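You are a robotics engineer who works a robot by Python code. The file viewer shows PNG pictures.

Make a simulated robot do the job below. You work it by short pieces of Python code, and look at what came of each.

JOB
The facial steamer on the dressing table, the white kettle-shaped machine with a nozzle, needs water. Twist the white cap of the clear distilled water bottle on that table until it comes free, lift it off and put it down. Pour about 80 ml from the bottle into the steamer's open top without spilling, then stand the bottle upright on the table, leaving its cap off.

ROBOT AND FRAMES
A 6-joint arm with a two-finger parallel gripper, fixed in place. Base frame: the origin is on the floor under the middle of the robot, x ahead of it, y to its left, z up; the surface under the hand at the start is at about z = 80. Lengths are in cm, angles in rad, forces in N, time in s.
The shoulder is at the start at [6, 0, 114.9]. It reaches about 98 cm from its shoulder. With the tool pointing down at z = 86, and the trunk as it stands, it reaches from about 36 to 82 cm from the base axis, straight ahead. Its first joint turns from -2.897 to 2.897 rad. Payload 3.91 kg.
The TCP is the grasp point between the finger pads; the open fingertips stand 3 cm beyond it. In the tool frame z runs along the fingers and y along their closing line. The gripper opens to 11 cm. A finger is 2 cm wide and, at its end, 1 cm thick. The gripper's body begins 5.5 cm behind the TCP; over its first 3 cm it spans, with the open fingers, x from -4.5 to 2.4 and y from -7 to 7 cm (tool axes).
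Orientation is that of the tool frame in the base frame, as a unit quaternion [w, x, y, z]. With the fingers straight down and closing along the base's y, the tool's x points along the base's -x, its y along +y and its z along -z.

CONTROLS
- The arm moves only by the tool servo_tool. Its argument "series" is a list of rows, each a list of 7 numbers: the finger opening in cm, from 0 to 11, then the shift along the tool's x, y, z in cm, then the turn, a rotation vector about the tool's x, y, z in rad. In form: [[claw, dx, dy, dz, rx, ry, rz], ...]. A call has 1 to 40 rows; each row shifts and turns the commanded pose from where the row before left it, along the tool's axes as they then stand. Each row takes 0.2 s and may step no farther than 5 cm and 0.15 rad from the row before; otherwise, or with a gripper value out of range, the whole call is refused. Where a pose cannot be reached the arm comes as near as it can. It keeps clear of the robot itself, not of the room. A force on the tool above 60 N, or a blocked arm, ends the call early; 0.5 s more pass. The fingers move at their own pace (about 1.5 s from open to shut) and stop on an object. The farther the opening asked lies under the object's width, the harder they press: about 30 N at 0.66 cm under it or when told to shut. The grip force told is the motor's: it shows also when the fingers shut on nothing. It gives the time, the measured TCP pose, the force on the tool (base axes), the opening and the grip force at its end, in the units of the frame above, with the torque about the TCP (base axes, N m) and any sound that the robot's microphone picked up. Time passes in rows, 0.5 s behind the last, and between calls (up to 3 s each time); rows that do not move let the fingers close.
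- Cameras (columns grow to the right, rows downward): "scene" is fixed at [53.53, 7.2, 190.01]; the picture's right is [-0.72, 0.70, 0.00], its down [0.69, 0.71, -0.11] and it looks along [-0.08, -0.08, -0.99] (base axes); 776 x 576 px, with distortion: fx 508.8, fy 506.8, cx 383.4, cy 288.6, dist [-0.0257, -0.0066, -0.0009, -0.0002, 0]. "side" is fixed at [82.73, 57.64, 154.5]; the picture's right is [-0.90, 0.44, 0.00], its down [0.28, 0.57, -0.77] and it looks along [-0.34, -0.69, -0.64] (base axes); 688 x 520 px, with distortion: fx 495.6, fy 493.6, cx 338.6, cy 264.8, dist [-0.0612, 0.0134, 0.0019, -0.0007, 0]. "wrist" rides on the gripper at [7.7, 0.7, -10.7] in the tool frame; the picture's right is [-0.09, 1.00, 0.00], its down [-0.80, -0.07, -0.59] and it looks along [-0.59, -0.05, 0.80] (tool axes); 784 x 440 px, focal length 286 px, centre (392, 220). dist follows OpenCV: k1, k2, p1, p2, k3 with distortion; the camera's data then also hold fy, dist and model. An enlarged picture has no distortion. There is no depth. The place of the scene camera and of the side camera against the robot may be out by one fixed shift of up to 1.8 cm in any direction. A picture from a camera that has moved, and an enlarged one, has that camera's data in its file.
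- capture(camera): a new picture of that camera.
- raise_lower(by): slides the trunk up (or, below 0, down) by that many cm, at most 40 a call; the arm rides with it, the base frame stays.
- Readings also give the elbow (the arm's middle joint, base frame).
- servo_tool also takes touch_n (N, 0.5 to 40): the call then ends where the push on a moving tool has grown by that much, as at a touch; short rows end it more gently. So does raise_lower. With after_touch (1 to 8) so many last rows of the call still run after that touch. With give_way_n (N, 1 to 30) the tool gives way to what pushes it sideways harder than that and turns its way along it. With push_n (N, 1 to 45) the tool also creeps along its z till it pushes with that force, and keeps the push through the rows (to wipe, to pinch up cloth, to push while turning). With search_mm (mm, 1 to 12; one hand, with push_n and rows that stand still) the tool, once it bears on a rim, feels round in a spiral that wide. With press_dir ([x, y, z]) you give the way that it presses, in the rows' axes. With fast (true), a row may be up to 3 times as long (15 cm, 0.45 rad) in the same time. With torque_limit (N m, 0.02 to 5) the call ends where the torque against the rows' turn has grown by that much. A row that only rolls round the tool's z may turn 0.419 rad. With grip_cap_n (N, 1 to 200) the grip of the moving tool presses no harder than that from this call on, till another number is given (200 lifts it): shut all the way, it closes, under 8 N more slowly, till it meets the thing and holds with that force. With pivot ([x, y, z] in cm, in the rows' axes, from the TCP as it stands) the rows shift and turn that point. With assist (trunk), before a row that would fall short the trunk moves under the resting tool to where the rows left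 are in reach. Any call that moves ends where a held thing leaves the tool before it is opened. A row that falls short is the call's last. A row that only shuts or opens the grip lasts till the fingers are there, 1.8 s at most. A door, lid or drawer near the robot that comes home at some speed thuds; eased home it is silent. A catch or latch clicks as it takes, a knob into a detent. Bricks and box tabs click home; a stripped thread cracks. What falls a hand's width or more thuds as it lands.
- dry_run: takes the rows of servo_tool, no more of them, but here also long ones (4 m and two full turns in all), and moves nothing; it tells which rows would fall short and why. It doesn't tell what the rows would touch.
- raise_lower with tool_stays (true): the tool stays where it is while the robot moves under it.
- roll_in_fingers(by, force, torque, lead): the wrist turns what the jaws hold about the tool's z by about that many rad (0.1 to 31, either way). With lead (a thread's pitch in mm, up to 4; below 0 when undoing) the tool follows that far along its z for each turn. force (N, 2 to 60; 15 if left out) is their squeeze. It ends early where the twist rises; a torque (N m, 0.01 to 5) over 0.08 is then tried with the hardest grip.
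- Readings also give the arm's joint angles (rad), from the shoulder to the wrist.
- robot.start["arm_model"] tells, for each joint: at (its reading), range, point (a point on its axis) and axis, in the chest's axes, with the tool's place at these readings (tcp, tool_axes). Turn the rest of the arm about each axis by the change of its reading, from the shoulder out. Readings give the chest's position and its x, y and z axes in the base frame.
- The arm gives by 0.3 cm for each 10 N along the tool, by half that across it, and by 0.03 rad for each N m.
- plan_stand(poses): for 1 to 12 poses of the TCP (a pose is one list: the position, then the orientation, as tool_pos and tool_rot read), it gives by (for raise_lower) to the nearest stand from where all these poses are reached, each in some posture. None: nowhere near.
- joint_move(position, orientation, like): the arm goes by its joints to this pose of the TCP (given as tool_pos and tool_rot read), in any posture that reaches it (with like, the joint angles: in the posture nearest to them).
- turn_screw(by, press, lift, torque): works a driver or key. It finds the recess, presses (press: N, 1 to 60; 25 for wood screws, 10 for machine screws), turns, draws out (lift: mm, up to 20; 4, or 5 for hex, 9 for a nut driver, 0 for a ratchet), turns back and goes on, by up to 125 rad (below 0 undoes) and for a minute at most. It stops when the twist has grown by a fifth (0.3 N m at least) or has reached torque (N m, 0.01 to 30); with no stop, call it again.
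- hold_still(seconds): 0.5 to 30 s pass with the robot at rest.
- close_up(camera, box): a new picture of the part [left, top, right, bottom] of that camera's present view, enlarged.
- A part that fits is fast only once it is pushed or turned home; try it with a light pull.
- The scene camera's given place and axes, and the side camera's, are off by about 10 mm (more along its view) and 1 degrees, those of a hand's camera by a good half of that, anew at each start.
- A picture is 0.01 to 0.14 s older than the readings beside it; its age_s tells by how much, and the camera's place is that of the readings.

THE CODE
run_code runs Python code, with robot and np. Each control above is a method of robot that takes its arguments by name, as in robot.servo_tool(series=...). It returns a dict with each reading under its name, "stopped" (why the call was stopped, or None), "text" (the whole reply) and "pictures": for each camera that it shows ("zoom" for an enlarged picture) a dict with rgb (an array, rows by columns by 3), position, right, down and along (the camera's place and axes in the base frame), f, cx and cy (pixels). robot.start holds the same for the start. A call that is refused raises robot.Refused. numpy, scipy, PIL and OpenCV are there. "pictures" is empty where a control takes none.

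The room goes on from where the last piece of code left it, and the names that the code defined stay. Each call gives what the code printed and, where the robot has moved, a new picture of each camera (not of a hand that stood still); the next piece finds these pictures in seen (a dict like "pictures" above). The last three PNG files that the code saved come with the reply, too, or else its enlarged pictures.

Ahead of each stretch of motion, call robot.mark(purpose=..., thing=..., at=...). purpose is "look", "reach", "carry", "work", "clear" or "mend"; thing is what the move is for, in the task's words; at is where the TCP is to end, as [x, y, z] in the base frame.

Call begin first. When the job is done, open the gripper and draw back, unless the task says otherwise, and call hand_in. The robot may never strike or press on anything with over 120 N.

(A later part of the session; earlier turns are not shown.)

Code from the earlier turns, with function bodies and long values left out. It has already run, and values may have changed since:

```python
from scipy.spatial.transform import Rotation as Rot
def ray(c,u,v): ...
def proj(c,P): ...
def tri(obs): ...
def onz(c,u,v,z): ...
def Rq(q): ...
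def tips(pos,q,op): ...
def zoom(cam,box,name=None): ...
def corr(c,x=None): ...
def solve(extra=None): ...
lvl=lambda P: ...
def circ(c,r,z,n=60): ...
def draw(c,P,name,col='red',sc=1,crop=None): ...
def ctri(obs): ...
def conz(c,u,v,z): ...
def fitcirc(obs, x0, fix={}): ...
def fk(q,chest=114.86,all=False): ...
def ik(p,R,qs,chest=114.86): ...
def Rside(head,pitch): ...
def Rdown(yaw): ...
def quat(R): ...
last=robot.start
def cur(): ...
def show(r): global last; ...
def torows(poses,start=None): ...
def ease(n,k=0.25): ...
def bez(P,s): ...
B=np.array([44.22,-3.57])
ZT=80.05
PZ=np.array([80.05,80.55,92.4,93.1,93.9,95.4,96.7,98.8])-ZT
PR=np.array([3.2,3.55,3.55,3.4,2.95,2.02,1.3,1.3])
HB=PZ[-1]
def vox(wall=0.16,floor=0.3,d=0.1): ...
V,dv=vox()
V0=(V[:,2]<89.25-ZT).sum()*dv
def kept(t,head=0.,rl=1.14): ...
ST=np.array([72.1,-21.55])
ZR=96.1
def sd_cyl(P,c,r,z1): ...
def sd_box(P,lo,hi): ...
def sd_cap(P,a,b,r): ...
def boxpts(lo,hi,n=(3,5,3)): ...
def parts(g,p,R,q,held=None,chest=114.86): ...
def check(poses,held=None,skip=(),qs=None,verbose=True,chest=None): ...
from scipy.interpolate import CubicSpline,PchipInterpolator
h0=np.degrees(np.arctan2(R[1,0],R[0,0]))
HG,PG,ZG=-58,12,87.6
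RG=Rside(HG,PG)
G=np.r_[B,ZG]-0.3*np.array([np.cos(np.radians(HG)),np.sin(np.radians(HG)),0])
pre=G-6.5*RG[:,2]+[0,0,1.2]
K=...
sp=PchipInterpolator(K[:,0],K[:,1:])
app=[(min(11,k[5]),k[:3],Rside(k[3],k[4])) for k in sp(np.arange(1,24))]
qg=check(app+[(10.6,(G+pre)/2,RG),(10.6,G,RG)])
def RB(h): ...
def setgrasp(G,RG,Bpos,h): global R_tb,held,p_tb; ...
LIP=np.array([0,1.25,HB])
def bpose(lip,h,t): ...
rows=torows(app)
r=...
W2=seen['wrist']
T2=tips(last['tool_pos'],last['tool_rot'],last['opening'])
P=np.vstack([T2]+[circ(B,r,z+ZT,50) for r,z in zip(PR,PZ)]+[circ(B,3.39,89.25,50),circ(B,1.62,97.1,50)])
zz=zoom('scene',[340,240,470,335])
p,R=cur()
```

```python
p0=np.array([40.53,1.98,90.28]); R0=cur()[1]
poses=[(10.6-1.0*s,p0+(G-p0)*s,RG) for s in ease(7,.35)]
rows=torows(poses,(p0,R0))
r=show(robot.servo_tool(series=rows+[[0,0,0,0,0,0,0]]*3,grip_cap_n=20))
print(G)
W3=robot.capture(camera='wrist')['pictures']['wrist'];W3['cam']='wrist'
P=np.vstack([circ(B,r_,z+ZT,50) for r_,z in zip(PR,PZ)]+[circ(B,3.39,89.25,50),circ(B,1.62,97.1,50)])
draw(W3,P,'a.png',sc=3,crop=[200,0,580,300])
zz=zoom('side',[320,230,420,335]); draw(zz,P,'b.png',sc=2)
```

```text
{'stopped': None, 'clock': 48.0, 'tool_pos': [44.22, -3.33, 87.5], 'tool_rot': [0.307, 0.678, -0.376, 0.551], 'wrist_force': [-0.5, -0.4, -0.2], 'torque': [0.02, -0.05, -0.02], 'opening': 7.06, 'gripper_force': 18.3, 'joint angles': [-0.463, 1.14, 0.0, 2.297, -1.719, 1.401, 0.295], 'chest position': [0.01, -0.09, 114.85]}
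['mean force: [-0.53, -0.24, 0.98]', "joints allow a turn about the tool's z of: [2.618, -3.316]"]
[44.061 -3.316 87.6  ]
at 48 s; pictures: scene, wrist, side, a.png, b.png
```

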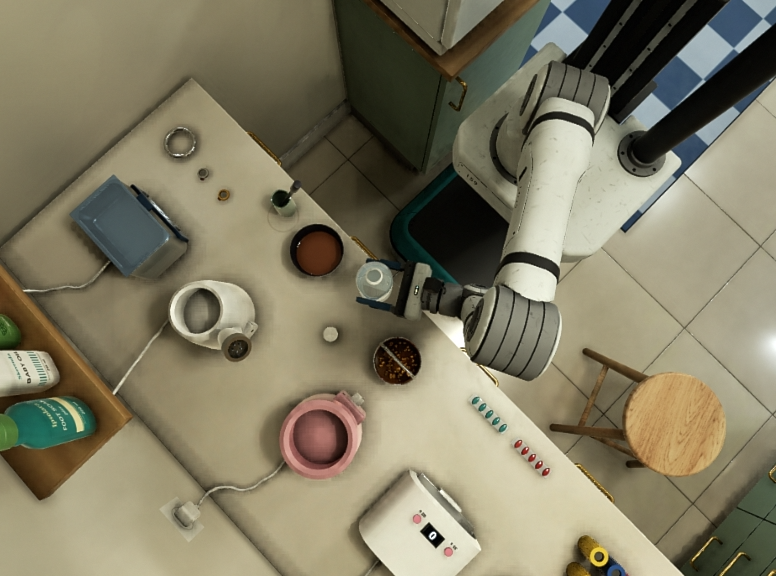

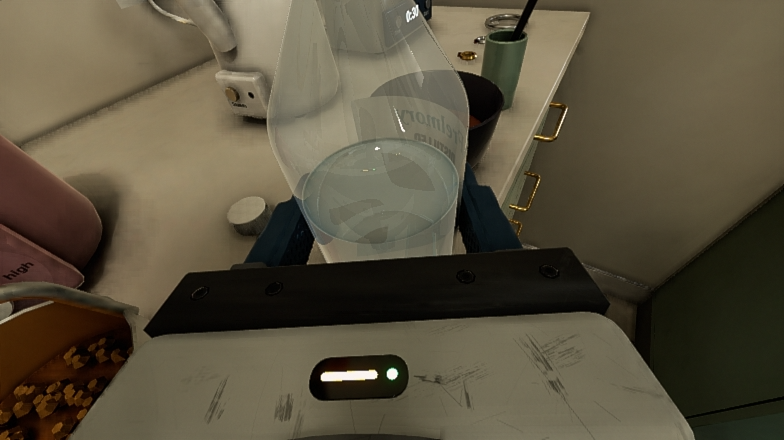

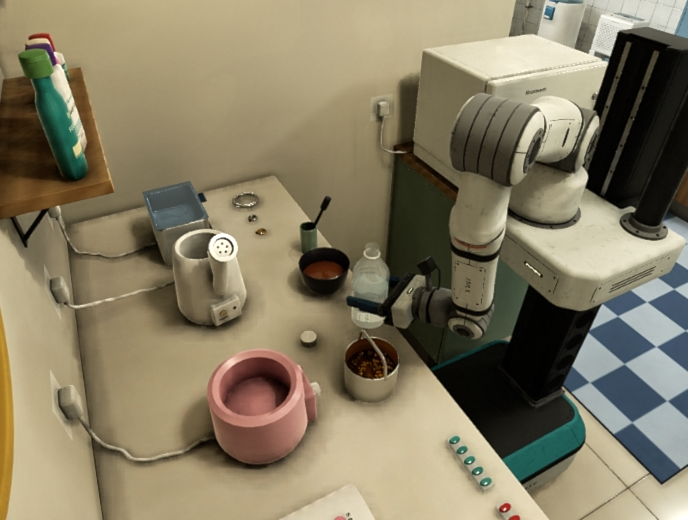

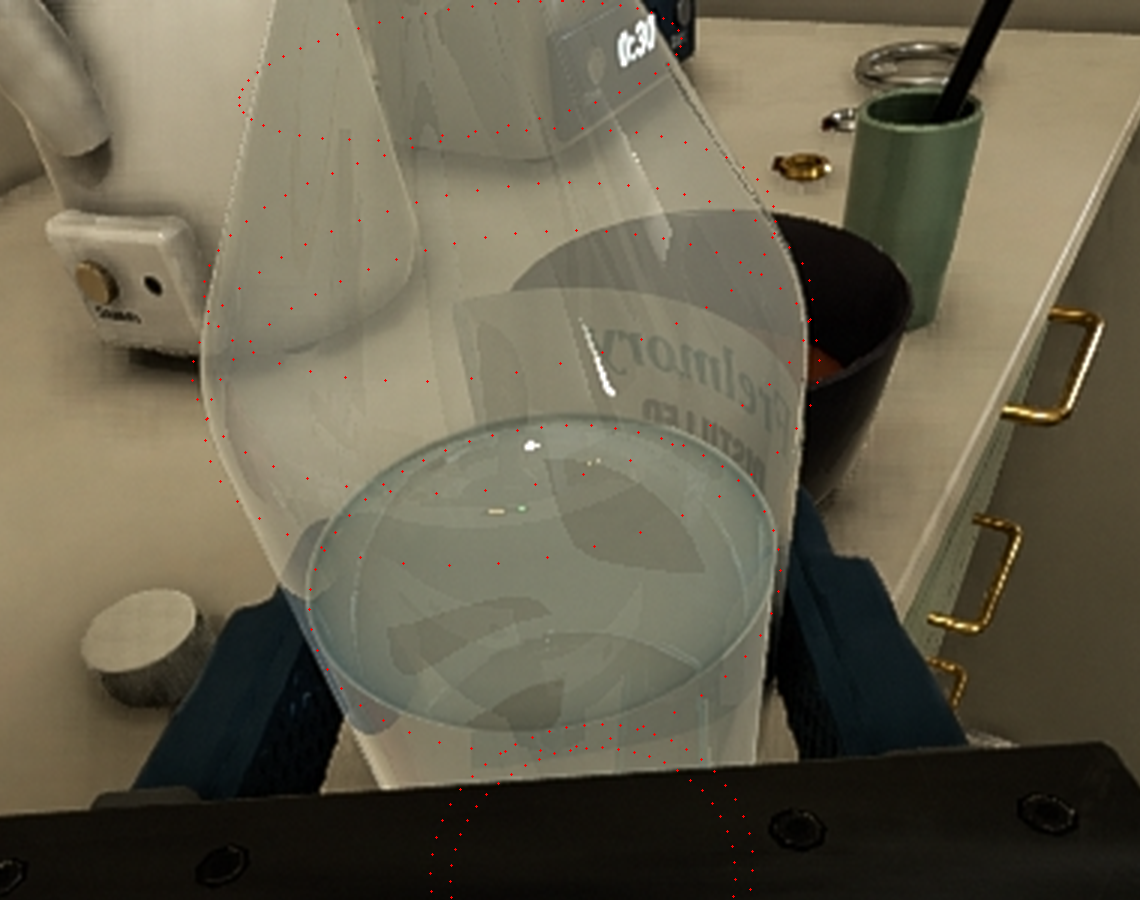

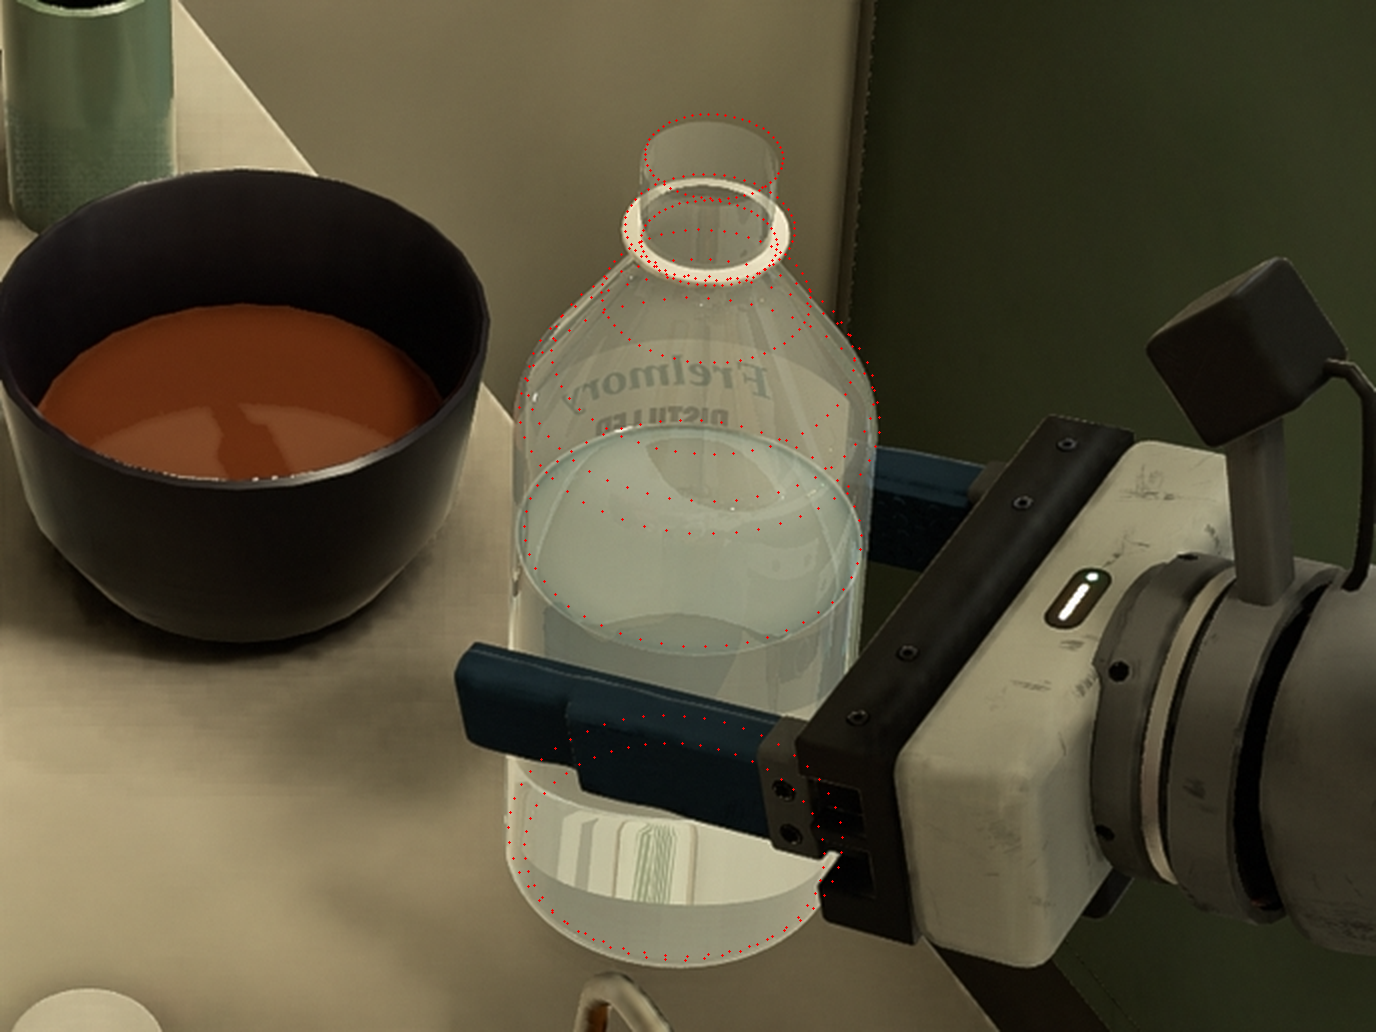

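```python
REFside=zz; REFw=zoom('wrist',[270,120,490,260]); REFpose=cur()
B=np.array([44.29,-3.56]); Gm=np.array([44.14,-3.32,87.55]); Rm=cur()[1]
setgrasp(Gm,Rm,np.r_[B,ZT],HG)
HP=-45
u=np.array([np.cos(np.radians(HP+90)),np.sin(np.radians(HP+90)),0])
L=lambda back,z:np.r_[ST,z]-back*u
def Rtool(h,t): return RB(h)@Rot.from_euler('x',-t,degrees=True).as_matrix()@R_tb.T
K=[[0,*Gm,HG,0],[2,*(Gm+[0,0,.9]),HG,0],[6,45.6,-4.6,93.5,HG,0],[13,52,-16,98.6,-55,3],[20,*bpose(L(9.5,108.8),-49,26)[1]+[-1.2,2.8,0],-49,26],[26,*bpose(L(4.0,104.6),-46,55)[1],-46,55],[30,*bpose(L(2.0,102.1),HP,68)[1],HP,68],[33,*bpose(L(1.6,101.2),HP,72)[1],HP,72]]
K=np.array(K); print(K); sp=PchipInterpolator(K[:,0],K[:,1:])
car=[(0,k[:3],Rtool(k[3],k[4])) for k in sp(np.arange(1,34))]
check(car,held,('bottle',))
rows=torows(car,(Gm,Rm)); print(np.linalg.norm(np.array(rows)[:,1:4],axis=1),np.linalg.norm(np.array(rows)[:,4:],axis=1)); print(robot.dry_run(series=rows)['text'])
```

```text
[[  0.     44.14   -3.32   87.55  -58.      0.   ]
 [  2.     44.14   -3.32   88.45  -58.      0.   ]
 [  6.     45.6    -4.6    93.5   -58.      0.   ]
 [ 13.     52.    -16.     98.6   -55.      3.   ]
 [ 20.     59.427 -29.226  99.237 -49.     26.   ]
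 [ 26.     61.93  -31.074  99.171 -46.     55.   ]
 [ 30.     62.779 -30.471  99.045 -45.     68.   ]
 [ 33.     62.93  -30.32   98.912 -45.     72.   ]]
0 [44.1 -3.3 87.9] [-0.46  1.13  2.3  -1.72  1.4   0.29] dq0.01 mg0.26 [(0.3, 'held', 'table'), (2.0, 'body', 'pot')]
1 [44.1 -3.3 88.4] [-0.46  1.11  2.31 -1.72  1.4   0.29] dq0.02 mg0.25 [(0.9, 'held', 'table'), (2.0, 'body', 'pot')]
2 [44.3 -3.4 89.4] [-0.46  1.08  2.33 -1.72  1.4   0.27] dq0.03 mg0.24 [(1.9, 'held', 'table'), (2.1, 'body', 'pot')]
3 [44.6 -3.7 90.8] [-0.44  1.04  2.35 -1.73  1.4   0.25] dq0.04 mg0.22 [(2.4, 'body', 'pot'), (3.3, 'held', 'table')]
4 [45.1 -4.1 92.3] [-0.43  1.    2.36 -1.74  1.4   0.22] dq0.04 mg0.20 [(3.0, 'body', 'pot'), (3.6, 'held', 'bowl')]
5 [45.6 -4.6 93.5] [-0.41  0.96  2.37 -1.76  1.4   0.19] dq0.04 mg0.19 [(3.1, 'held', 'bowl'), (3.7, 'body', 'pot')]
6 [46.2 -5.4 94.5] [-0.37  0.93  2.38 -1.79  1.4   0.17] dq0.03 mg0.18 [(2.4, 'held', 'bowl'), (4.4, 'body', 'pot')]
7 [47.  -6.7 95.4] [-0.33  0.9   2.39 -1.83  1.4   0.14] dq0.05 mg0.18 [(1.7, 'held', 'bowl'), (5.4, 'body', 'pot')]
8 [47.9 -8.3 96.3] [-0.27  0.87  2.39 -1.89  1.4   0.11] dq0.06 mg0.17 [(2.2, 'held', 'bowl'), (6.6, 'body', 'pot')]
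9 [ 48.9 -10.2  97.1] [-0.21  0.85  2.39 -1.96  1.4   0.07] dq0.07 mg0.18 [(3.0, 'held', 'bowl'), (8.0, 'body', 'pot')]
10 [ 49.9 -12.2  97.8] [-0.14  0.83  2.38 -2.03  1.4   0.03] dq0.07 mg0.18 [(3.7, 'held', 'bowl'), (8.8, 'body', 'bowl')]
11 [ 51.  -14.1  98.3] [-0.07  0.81  2.37 -2.09  1.39 -0.01] dq0.07 mg0.20 [(4.2, 'held', 'bowl'), (8.6, 'body', 'bowl')]
12 [ 52.  -16.   98.6] [-0.02  0.81  2.35 -2.15  1.37 -0.04] dq0.06 mg0.22 [(4.4, 'held', 'bowl'), (8.6, 'held', 'brush')]
13 [ 53.1 -18.   98.8] [ 0.04  0.81  2.32 -2.21  1.36 -0.09] dq0.06 mg0.24 [(4.5, 'held', 'bowl'), (7.6, 'held', 'brush')]
14 [ 54.2 -20.2  98.9] [ 0.1   0.81  2.29 -2.28  1.34 -0.16] dq0.07 mg0.28 [(4.6, 'held', 'bowl'), (6.7, 'held', 'brush')]
15 [ 55.5 -22.5  99. ] [ 0.16  0.81  2.25 -2.33  1.31 -0.24] dq0.08 mg0.32 [(5.0, 'held', 'bowl'), (5.9, 'body', 'brush')]
16 [ 56.6 -24.8  99.1] [ 0.21  0.82  2.21 -2.38  1.29 -0.33] dq0.09 mg0.36 [(5.8, 'body', 'brush'), (6.0, 'held', 'bowl')]
17 [ 57.8 -26.8  99.2] [ 0.26  0.83  2.16 -2.42  1.26 -0.42] dq0.09 mg0.40 [(6.3, 'body', 'brush'), (6.4, 'held', 'steamer')]
18 [ 58.7 -28.3  99.2] [ 0.28  0.84  2.12 -2.45  1.24 -0.51] dq0.09 mg0.41 [(6.3, 'body', 'steamer'), (6.3, 'held', 'steamer')]
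19 [ 59.4 -29.2  99.2] [ 0.3   0.85  2.09 -2.46  1.23 -0.59] dq0.08 mg0.40 [(5.6, 'body', 'steamer'), (6.1, 'held', 'cleaner')]
20 [ 60.  -29.7  99.2] [ 0.3   0.86  2.07 -2.46  1.23 -0.68] dq0.08 mg0.40 [(4.9, 'body', 'steamer'), (5.4, 'held', 'cleaner')]
21 [ 60.5 -30.2  99.2] [ 0.31  0.87  2.05 -2.46  1.23 -0.77] dq0.09 mg0.40 [(4.3, 'body', 'steamer'), (5.0, 'held', 'cleaner')]
22 [ 60.9 -30.5  99.2] [ 0.31  0.88  2.03 -2.45  1.23 -0.87] dq0.10 mg0.41 [(3.8, 'body', 'steamer'), (4.6, 'held', 'cleaner')]
23 [ 61.3 -30.8  99.2] [ 0.31  0.89  2.01 -2.45  1.24 -0.97] dq0.10 mg0.41 [(3.2, 'body', 'steamer'), (4.5, 'held', 'cleaner')]
24 [ 61.6 -31.   99.2] [ 0.31  0.9   1.99 -2.45  1.25 -1.06] dq0.09 mg0.41 [(2.9, 'body', 'steamer'), (4.4, 'held', 'cleaner')]
25 [ 61.9 -31.1  99.2] [ 0.31  0.91  1.98 -2.44  1.26 -1.13] dq0.08 mg0.42 [(2.7, 'body', 'steamer'), (3.9, 'held', 'steamer')]
26 [ 62.2 -31.   99.1] [ 0.31  0.92  1.97 -2.44  1.27 -1.2 ] dq0.07 mg0.42 [(2.6, 'body', 'steamer'), (3.5, 'held', 'steamer')]
27 [ 62.5 -30.8  99.1] [ 0.3   0.93  1.96 -2.44  1.28 -1.26] dq0.06 mg0.43 [(2.6, 'body', 'steamer'), (3.0, 'held', 'steamer')]
28 [ 62.7 -30.6  99.1] [ 0.29  0.93  1.96 -2.43  1.3  -1.32] dq0.05 mg0.43 [(2.5, 'held', 'steamer'), (2.6, 'body', 'steamer')]
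29 [ 62.8 -30.5  99. ] [ 0.29  0.94  1.95 -2.43  1.3  -1.36] dq0.04 mg0.44 [(2.2, 'held', 'steamer'), (2.7, 'body', 'steamer')]
30 [ 62.9 -30.4  99. ] [ 0.29  0.94  1.95 -2.42  1.31 -1.39] dq0.03 mg0.44 [(2.0, 'held', 'steamer'), (2.7, 'body', 'steamer')]
31 [ 62.9 -30.3  99. ] [ 0.29  0.95  1.95 -2.42  1.32 -1.41] dq0.02 mg0.44 [(1.8, 'held', 'steamer'), (2.7, 'body', 'steamer')]
32 [ 62.9 -30.3  98.9] [ 0.28  0.95  1.94 -2.42  1.32 -1.43] dq0.01 mg0.44 [(1.7, 'held', 'steamer'), (2.8, 'body', 'steamer')]
[0.337 0.563 0.981 1.47  1.606 1.394 1.379 1.77  2.078 2.274 2.35  2.302 2.134 2.229 2.533 2.642 2.558 2.279 1.808 1.157 0.748 0.664 0.574 0.479 0.383 0.302
 0.285 0.312 0.288 0.189 0.11  0.089 0.059] [0.    0.    0.    0.    0.    0.    0.002 0.006 0.009 0.012 0.014 0.015 0.016 0.026 0.044 0.058 0.068 0.073 0.075 0.072 0.077 0.087 0.092 0.092 0.086 0.075
 0.067 0.064 0.055 0.041 0.03  0.024 0.015]
every row is in reach
at 48 s; pictures: scene, wrist, side, 079_zoom.png
```

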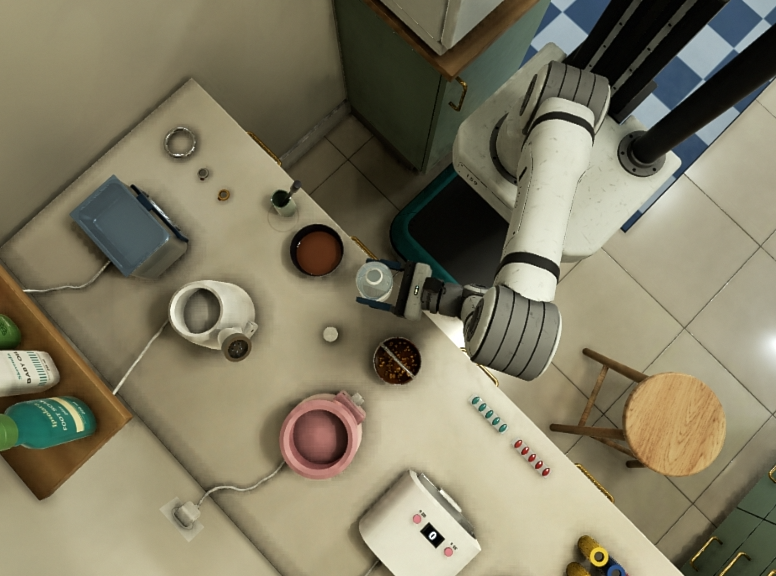

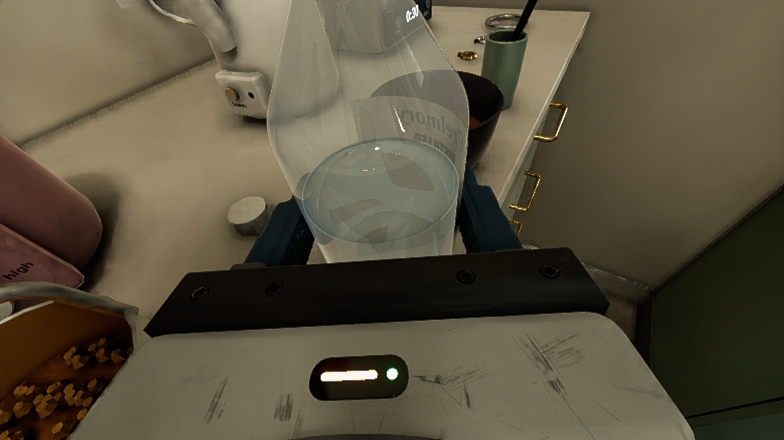

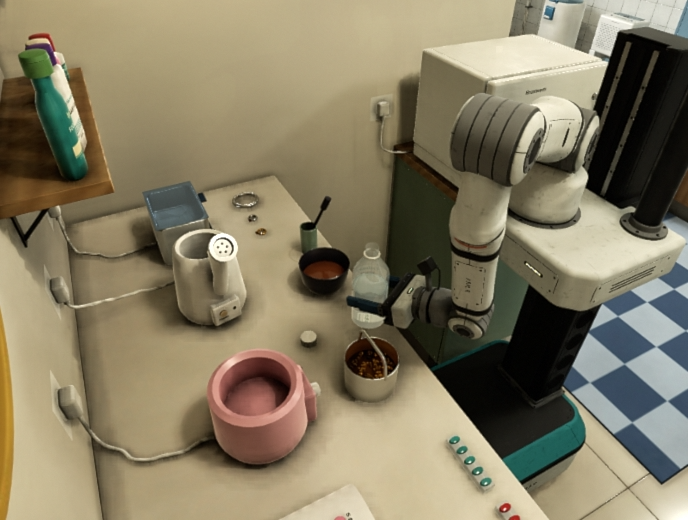

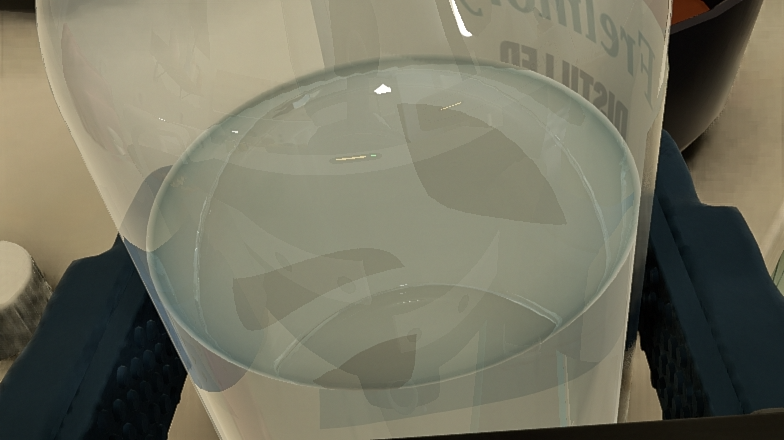

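```python
K=[[0,*Gm,HG,0],[2,*(Gm+[0,0,1.0]),HG,0],[6,45.4,-4.4,94.2,HG,0],[13,52,-16,99.0,-55,3],[20,59.6,-28.0,99.8,-49,26],[24,*bpose(L(5,107.2),-46,44)[1],-46,44],[28,*bpose(L(2.9,105.9),HP,52)[1],HP,52]]
K=np.array(K); print(K); sp=PchipInterpolator(K[:,0],K[:,1:])
car=[(0,k[:3],Rtool(k[3],k[4])) for k in sp(np.arange(1,29))]
check(car[-9:],held,('bottle',))
rows=torows(car,(Gm,Rm)); d=robot.dry_run(series=rows)['text']; print(d)
robot.mark(purpose='carry',thing='distilled water bottle',at=[float(a) for a in car[-1][1]])
if 'every row' in d:
    r=show(robot.servo_tool(series=rows))
CMD=car[-1][1:]
def bstate(pR=None):
    p,R=pR or cur(); Rb=R@R_tb; pb=p+R@p_tb; return pb,Rb,np.degrees(np.arccos(Rb[2,2])),pb+Rb@LIP
print(bstate()[2:],CMD[0])
def level(vol,pb,Rb):
    h=np.sort(V@Rb[2]); return pb[2]+h[int(vol/dv)]
def waterline(zl,pb,Rb,wall=.16):
    out=[];zs=np.arange(.3,HB,.02); rr=np.interp(zs,PZ,PR)-wall
    for a in np.linspace(0,2*np.pi,120,endpoint=False):
        Q=pb+np.c_[rr*np.cos(a),rr*np.sin(a),zs]@Rb.T; s=Q[:,2]-zl
        out+=list(Q[np.where(s[1:]*s[:-1]<0)[0]])
    return np.array(out)
def bmodel(pb,Rb): return pb+np.vstack([circ([0,0],r_,z,40) for r_,z in[(3.55,.5),(1.62,17.05),(1.3,HB)]])@Rb.T
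pb,Rb,t,lip=bstate()
P=np.vstack([bmodel(pb,Rb),waterline(level(V0,pb,Rb),pb,Rb),circ(ST,4.28,ZR)])
zs_=zoom('side',[150,150,310,275]); zc=zoom('scene',[130,195,300,365]); zw=zoom('wrist',[130,0,600,270])
draw(zs_,P,'a.png',sc=2); draw(zc,P,'b.png',sc=2); draw(zw,P,'c.png',sc=2)
```

```text
[[  0.     44.14   -3.32   87.55  -58.      0.   ]
 [  2.     44.14   -3.32   88.55  -58.      0.   ]
 [  6.     45.4    -4.4    94.2   -58.      0.   ]
 [ 13.     52.    -16.     99.    -55.      3.   ]
 [ 20.     59.6   -28.     99.8   -49.     26.   ]
 [ 24.     62.099 -30.935  99.976 -46.     44.   ]
 [ 28.     63.036 -30.213  99.959 -45.     52.   ]]
0 [ 59.6 -28.   99.8] [ 0.27  0.83  2.1  -2.43  1.23 -0.6 ] dq0.90 mg0.43 [(5.7, 'held', 'steamer'), (5.8, 'body', 'steamer')]
1 [ 60.4 -29.   99.9] [ 0.29  0.84  2.07 -2.44  1.22 -0.69] dq0.09 mg0.42 [(5.0, 'body', 'steamer'), (5.7, 'held', 'cleaner')]
2 [ 61.1 -30.   99.9] [ 0.3   0.86  2.04 -2.46  1.21 -0.79] dq0.10 mg0.41 [(4.2, 'body', 'steamer'), (4.8, 'held', 'cleaner')]
3 [ 61.7 -30.7 100. ] [ 0.31  0.87  2.02 -2.47  1.21 -0.88] dq0.09 mg0.40 [(3.6, 'body', 'steamer'), (4.2, 'held', 'cleaner')]
4 [ 62.1 -30.9 100. ] [ 0.32  0.88  2.   -2.47  1.21 -0.95] dq0.07 mg0.40 [(3.1, 'body', 'steamer'), (3.9, 'held', 'cleaner')]
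5 [ 62.4 -30.9 100. ] [ 0.31  0.88  1.99 -2.46  1.22 -1.  ] dq0.05 mg0.40 [(2.8, 'body', 'steamer'), (3.8, 'held', 'cleaner')]
6 [ 62.7 -30.8 100. ] [ 0.31  0.89  1.98 -2.46  1.22 -1.04] dq0.04 mg0.40 [(2.6, 'body', 'steamer'), (3.8, 'held', 'cleaner')]
7 [ 62.9 -30.6 100. ] [ 0.3   0.89  1.97 -2.46  1.22 -1.08] dq0.03 mg0.41 [(2.4, 'body', 'steamer'), (3.8, 'held', 'cleaner')]
8 [ 63.  -30.2 100. ] [ 0.29  0.89  1.97 -2.45  1.23 -1.1 ] dq0.02 mg0.42 [(2.3, 'body', 'steamer'), (3.9, 'held', 'steamer')]
every row is in reach
{'stopped': None, 'clock': 54.0, 'tool_pos': [63.23, -30.03, 99.82], 'tool_rot': [0.531, 0.75, -0.012, 0.395], 'wrist_force': [-0.2, -0.8, -4.1], 'torque': [0.03, 0.01, 0.0], 'opening': 7.05, 'gripper_force': 17.8, 'joint angles': [0.29, 0.894, 0.0, 1.972, -2.443, 1.23, -1.093], 'chest position': [0.06, 0.07, 114.94]}
["joints allow a turn about the tool's z of: [4.014, -1.92]"]
(np.float64(51.750688541679175), array([ 70.218, -23.428, 105.803])) [ 63.036 -30.213  99.959]
at 54 s; pictures: scene, wrist, side, a.png, b.png, c.png
```

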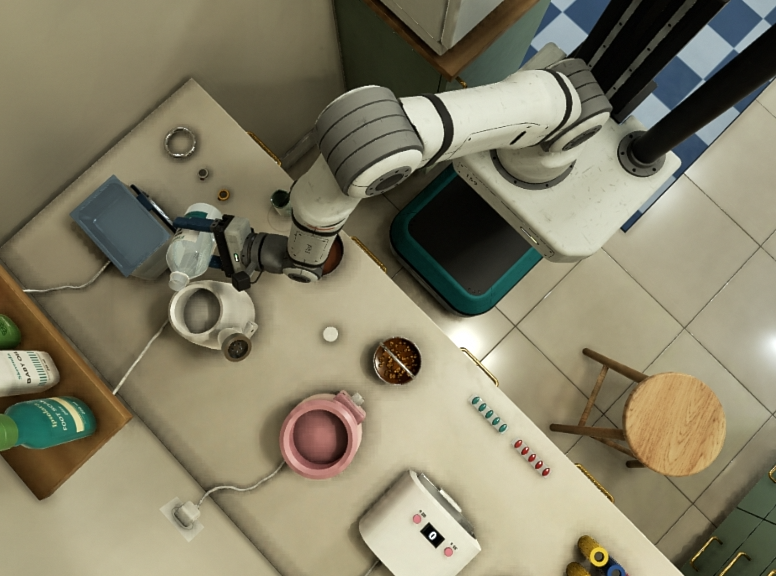

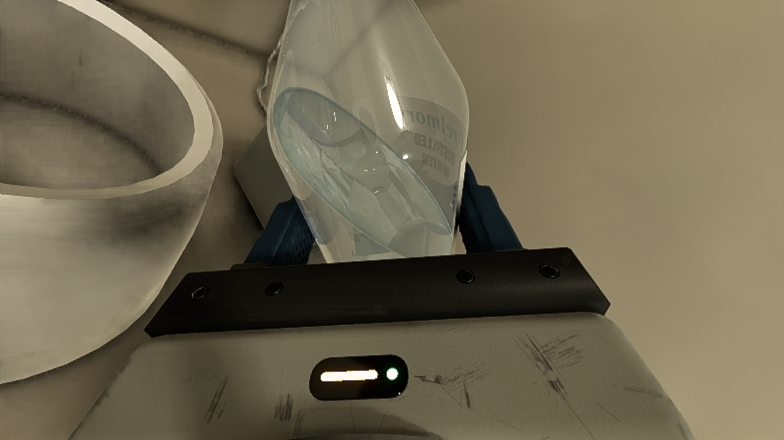

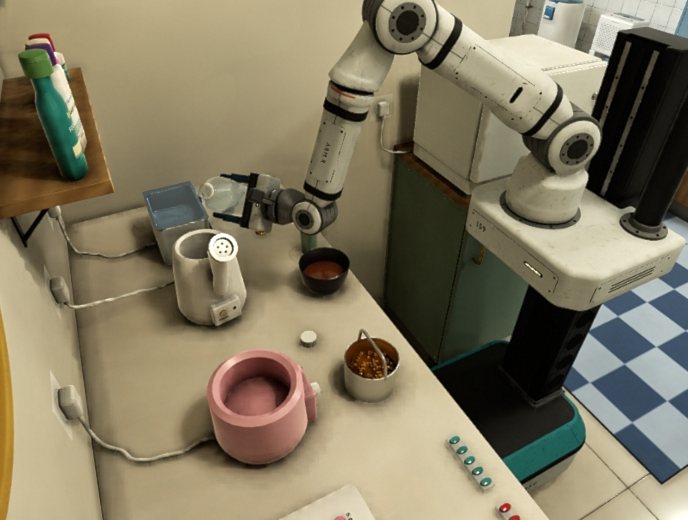

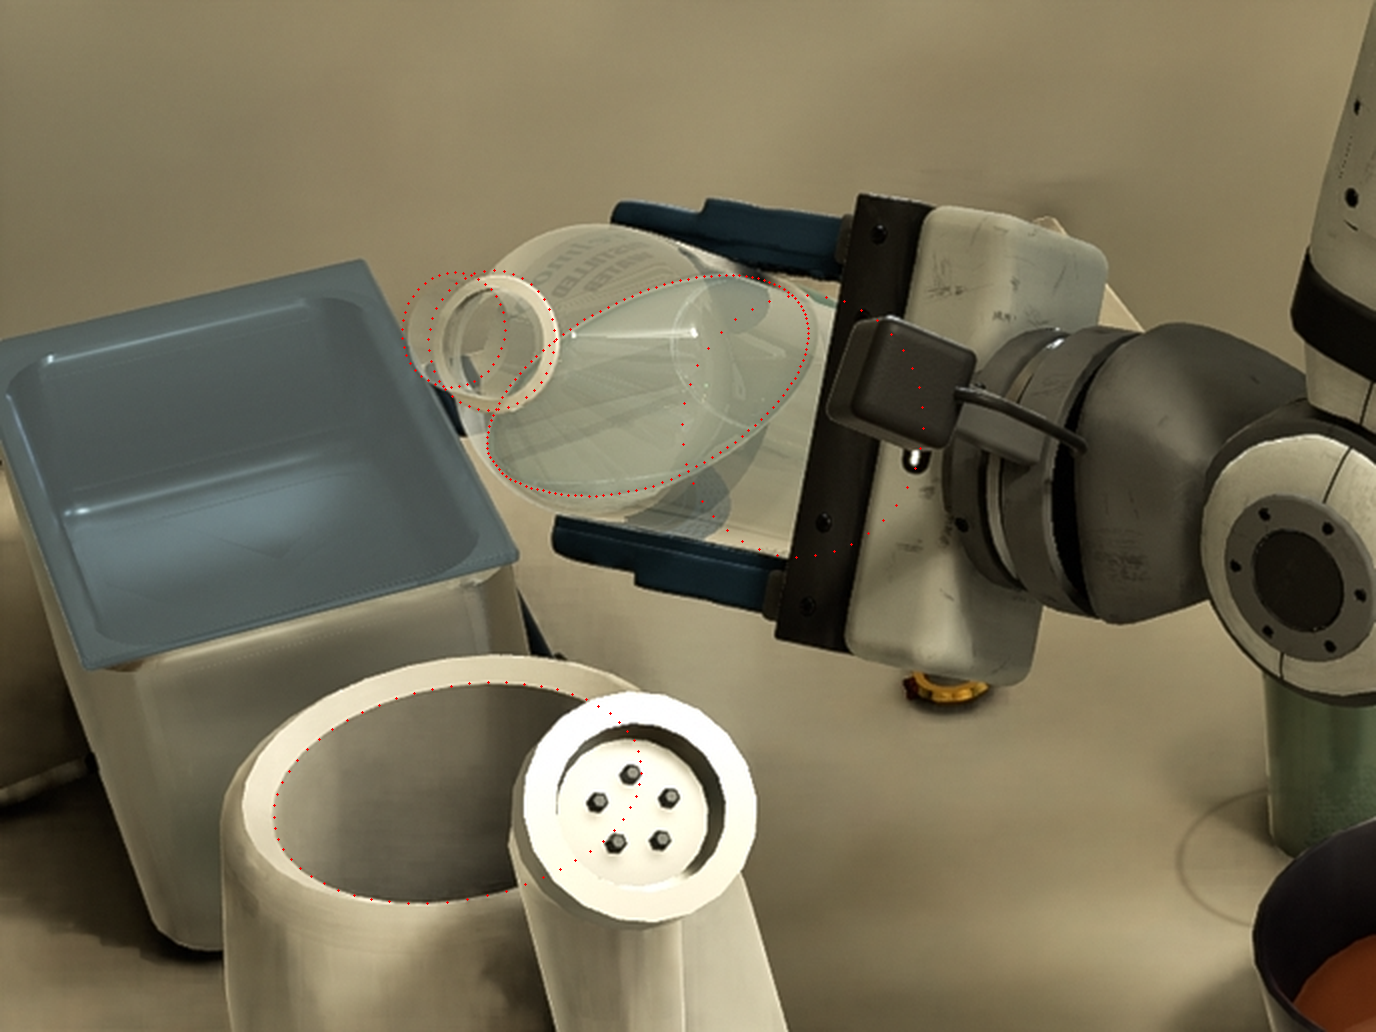

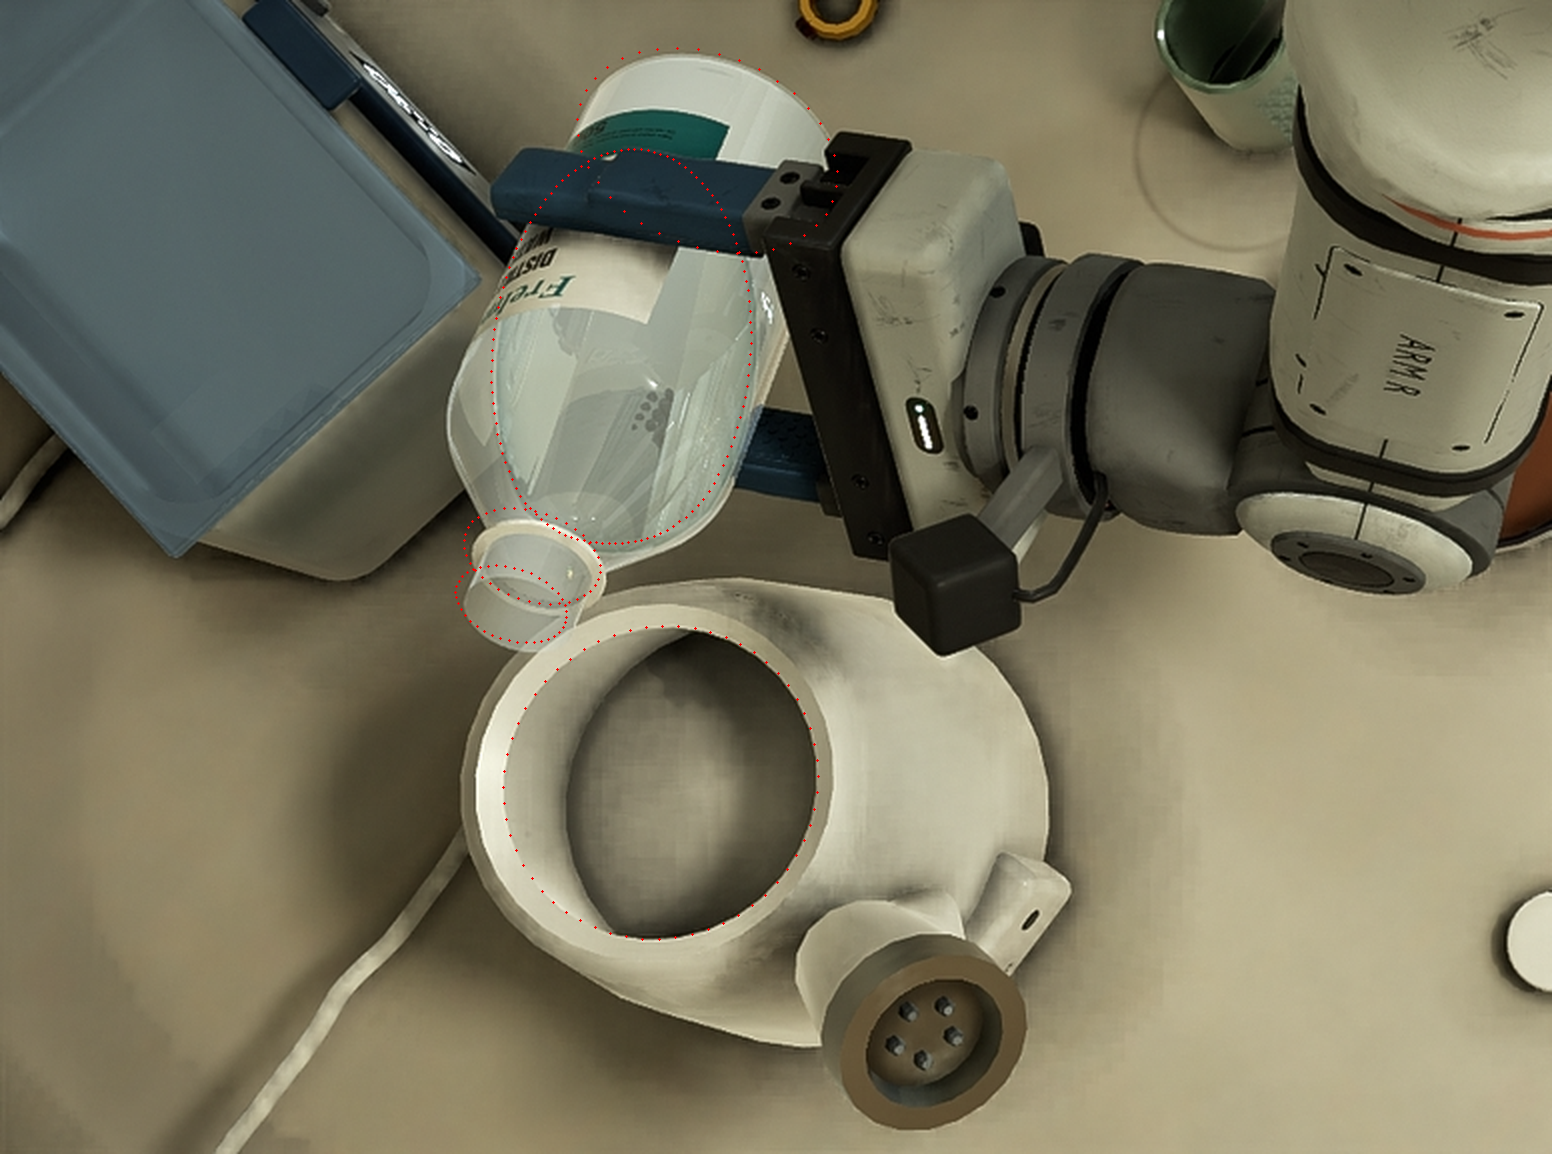

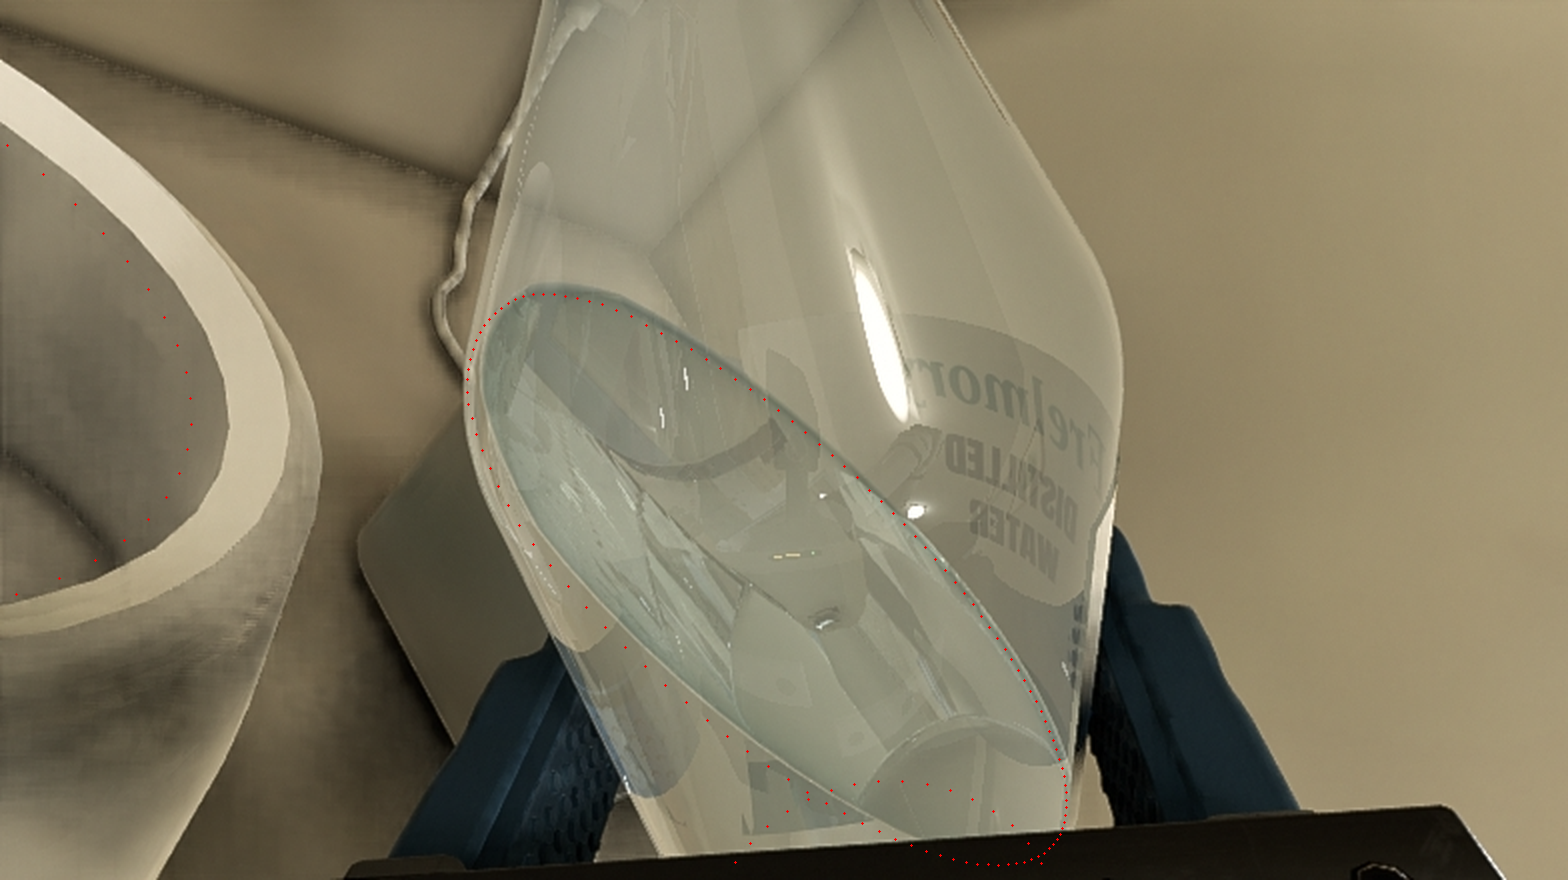

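```python
W4=seen['wrist'];W4['cam']='wrist'
print(fitcirc([(W4,[(97,0),(160,52),(189,97),(198,135),(178,165),(130,183),(60,188),(2,184)])],[72,-21.5,96,4.28],{3:4.28}))
kt=[52,64,72,77,80,86,90]; kb=[2.9,2.0,1.7,1.5,1.4,1.4,1.4]; kz=[105.9,103.3,101.7,100.8,100.3,99.9,99.9]
fb=PchipInterpolator(kt,kb); fz=PchipInterpolator(kt,kz)
def ppose(t): return bpose(L(float(fb(t)),float(fz(t))),HP,t)
TC=52
def tilt_to(ts,wait=0):
    global CMD,TC
    ps=[ppose(t) for t in ts]; rows=torows(ps,CMD)+[[0]*7]*wait
    r=show(robot.servo_tool(series=rows)); CMD=ps[-1][1:]; TC=ts[-1]; print(bstate()[2:]); return r
check([ppose(t) for t in(58,64,70,77,81,85,88)],held,('bottle',))
robot.mark(purpose='work',thing='pour distilled water into the facial steamer',at=[float(a) for a in ppose(85)[1]])
tilt_to(list(52+25*ease(12,.4)),2)
def look(vol):
    global zs_,zc,zw
    pb,Rb,t,lip=bstate()
    P=np.vstack([bmodel(pb,Rb),waterline(level(vol,pb,Rb),pb,Rb)])
    zs_=zoom('side',[160,175,280,265]); zc=zoom('scene',[130,195,290,350]); zw=zoom('wrist',[130,0,600,270])
    draw(zs_,P,'a.png',sc=2); draw(zc,P,'b.png',sc=2); draw(zw,P,'c.png',sc=2)
look(V0)
```

```text
(array([ 71.53, -21.53,  97.27,   4.28]), np.float64(0.2))
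0 [ 63.  -30.2  99.7] [ 0.29  0.91  1.96 -2.43  1.26 -1.2 ] dq0.10 mg0.43 [(1.9, 'body', 'steamer'), (3.4, 'held', 'steamer')]
1 [ 62.9 -30.3  99.5] [ 0.29  0.92  1.96 -2.43  1.28 -1.3 ] dq0.10 mg0.44 [(2.2, 'body', 'steamer'), (2.7, 'held', 'steamer')]
2 [ 62.9 -30.4  99.4] [ 0.29  0.94  1.95 -2.42  1.31 -1.4 ] dq0.10 mg0.44 [(2.3, 'held', 'steamer'), (2.7, 'body', 'steamer')]
3 [ 62.9 -30.4  99.5] [ 0.28  0.95  1.95 -2.42  1.34 -1.52] dq0.12 mg0.45 [(1.8, 'held', 'steamer'), (3.0, 'cam', 'nozzle')]
4 [ 62.9 -30.3  99.7] [ 0.28  0.95  1.94 -2.41  1.35 -1.58] dq0.07 mg0.45 [(1.8, 'held', 'steamer'), (2.8, 'cam', 'nozzle')]
5 [ 62.9 -30.3 100.2] [ 0.28  0.94  1.94 -2.41  1.36 -1.65] dq0.07 mg0.45 [(1.9, 'held', 'steamer'), (2.7, 'cam', 'nozzle')]
6 [ 62.9 -30.3 100.8] [ 0.28  0.94  1.95 -2.41  1.37 -1.71] dq0.05 mg0.45 [(2.1, 'held', 'steamer'), (2.6, 'cam', 'nozzle')]
{'stopped': None, 'clock': 56.9, 'tool_pos': [62.96, -30.24, 99.11], 'tool_rot': [0.635, 0.712, 0.13, 0.271], 'wrist_force': [0.1, 0.5, -3.6], 'torque': [0.02, 0.01, 0.01], 'opening': 7.05, 'gripper_force': 18.3, 'joint angles': [0.279, 0.948, 0.0, 1.943, -2.412, 1.332, -1.517], 'chest position': [0.06, 0.06, 114.94]}
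['mean force: [0.21, 0.14, -3.45]', "joints allow a turn about the tool's z of: [4.363, -1.396]"]
(np.float64(76.84649178905418), array([ 71.12 , -22.506, 100.452]))
at 57 s; pictures: scene, wrist, side, a.png, b.png, c.png
```

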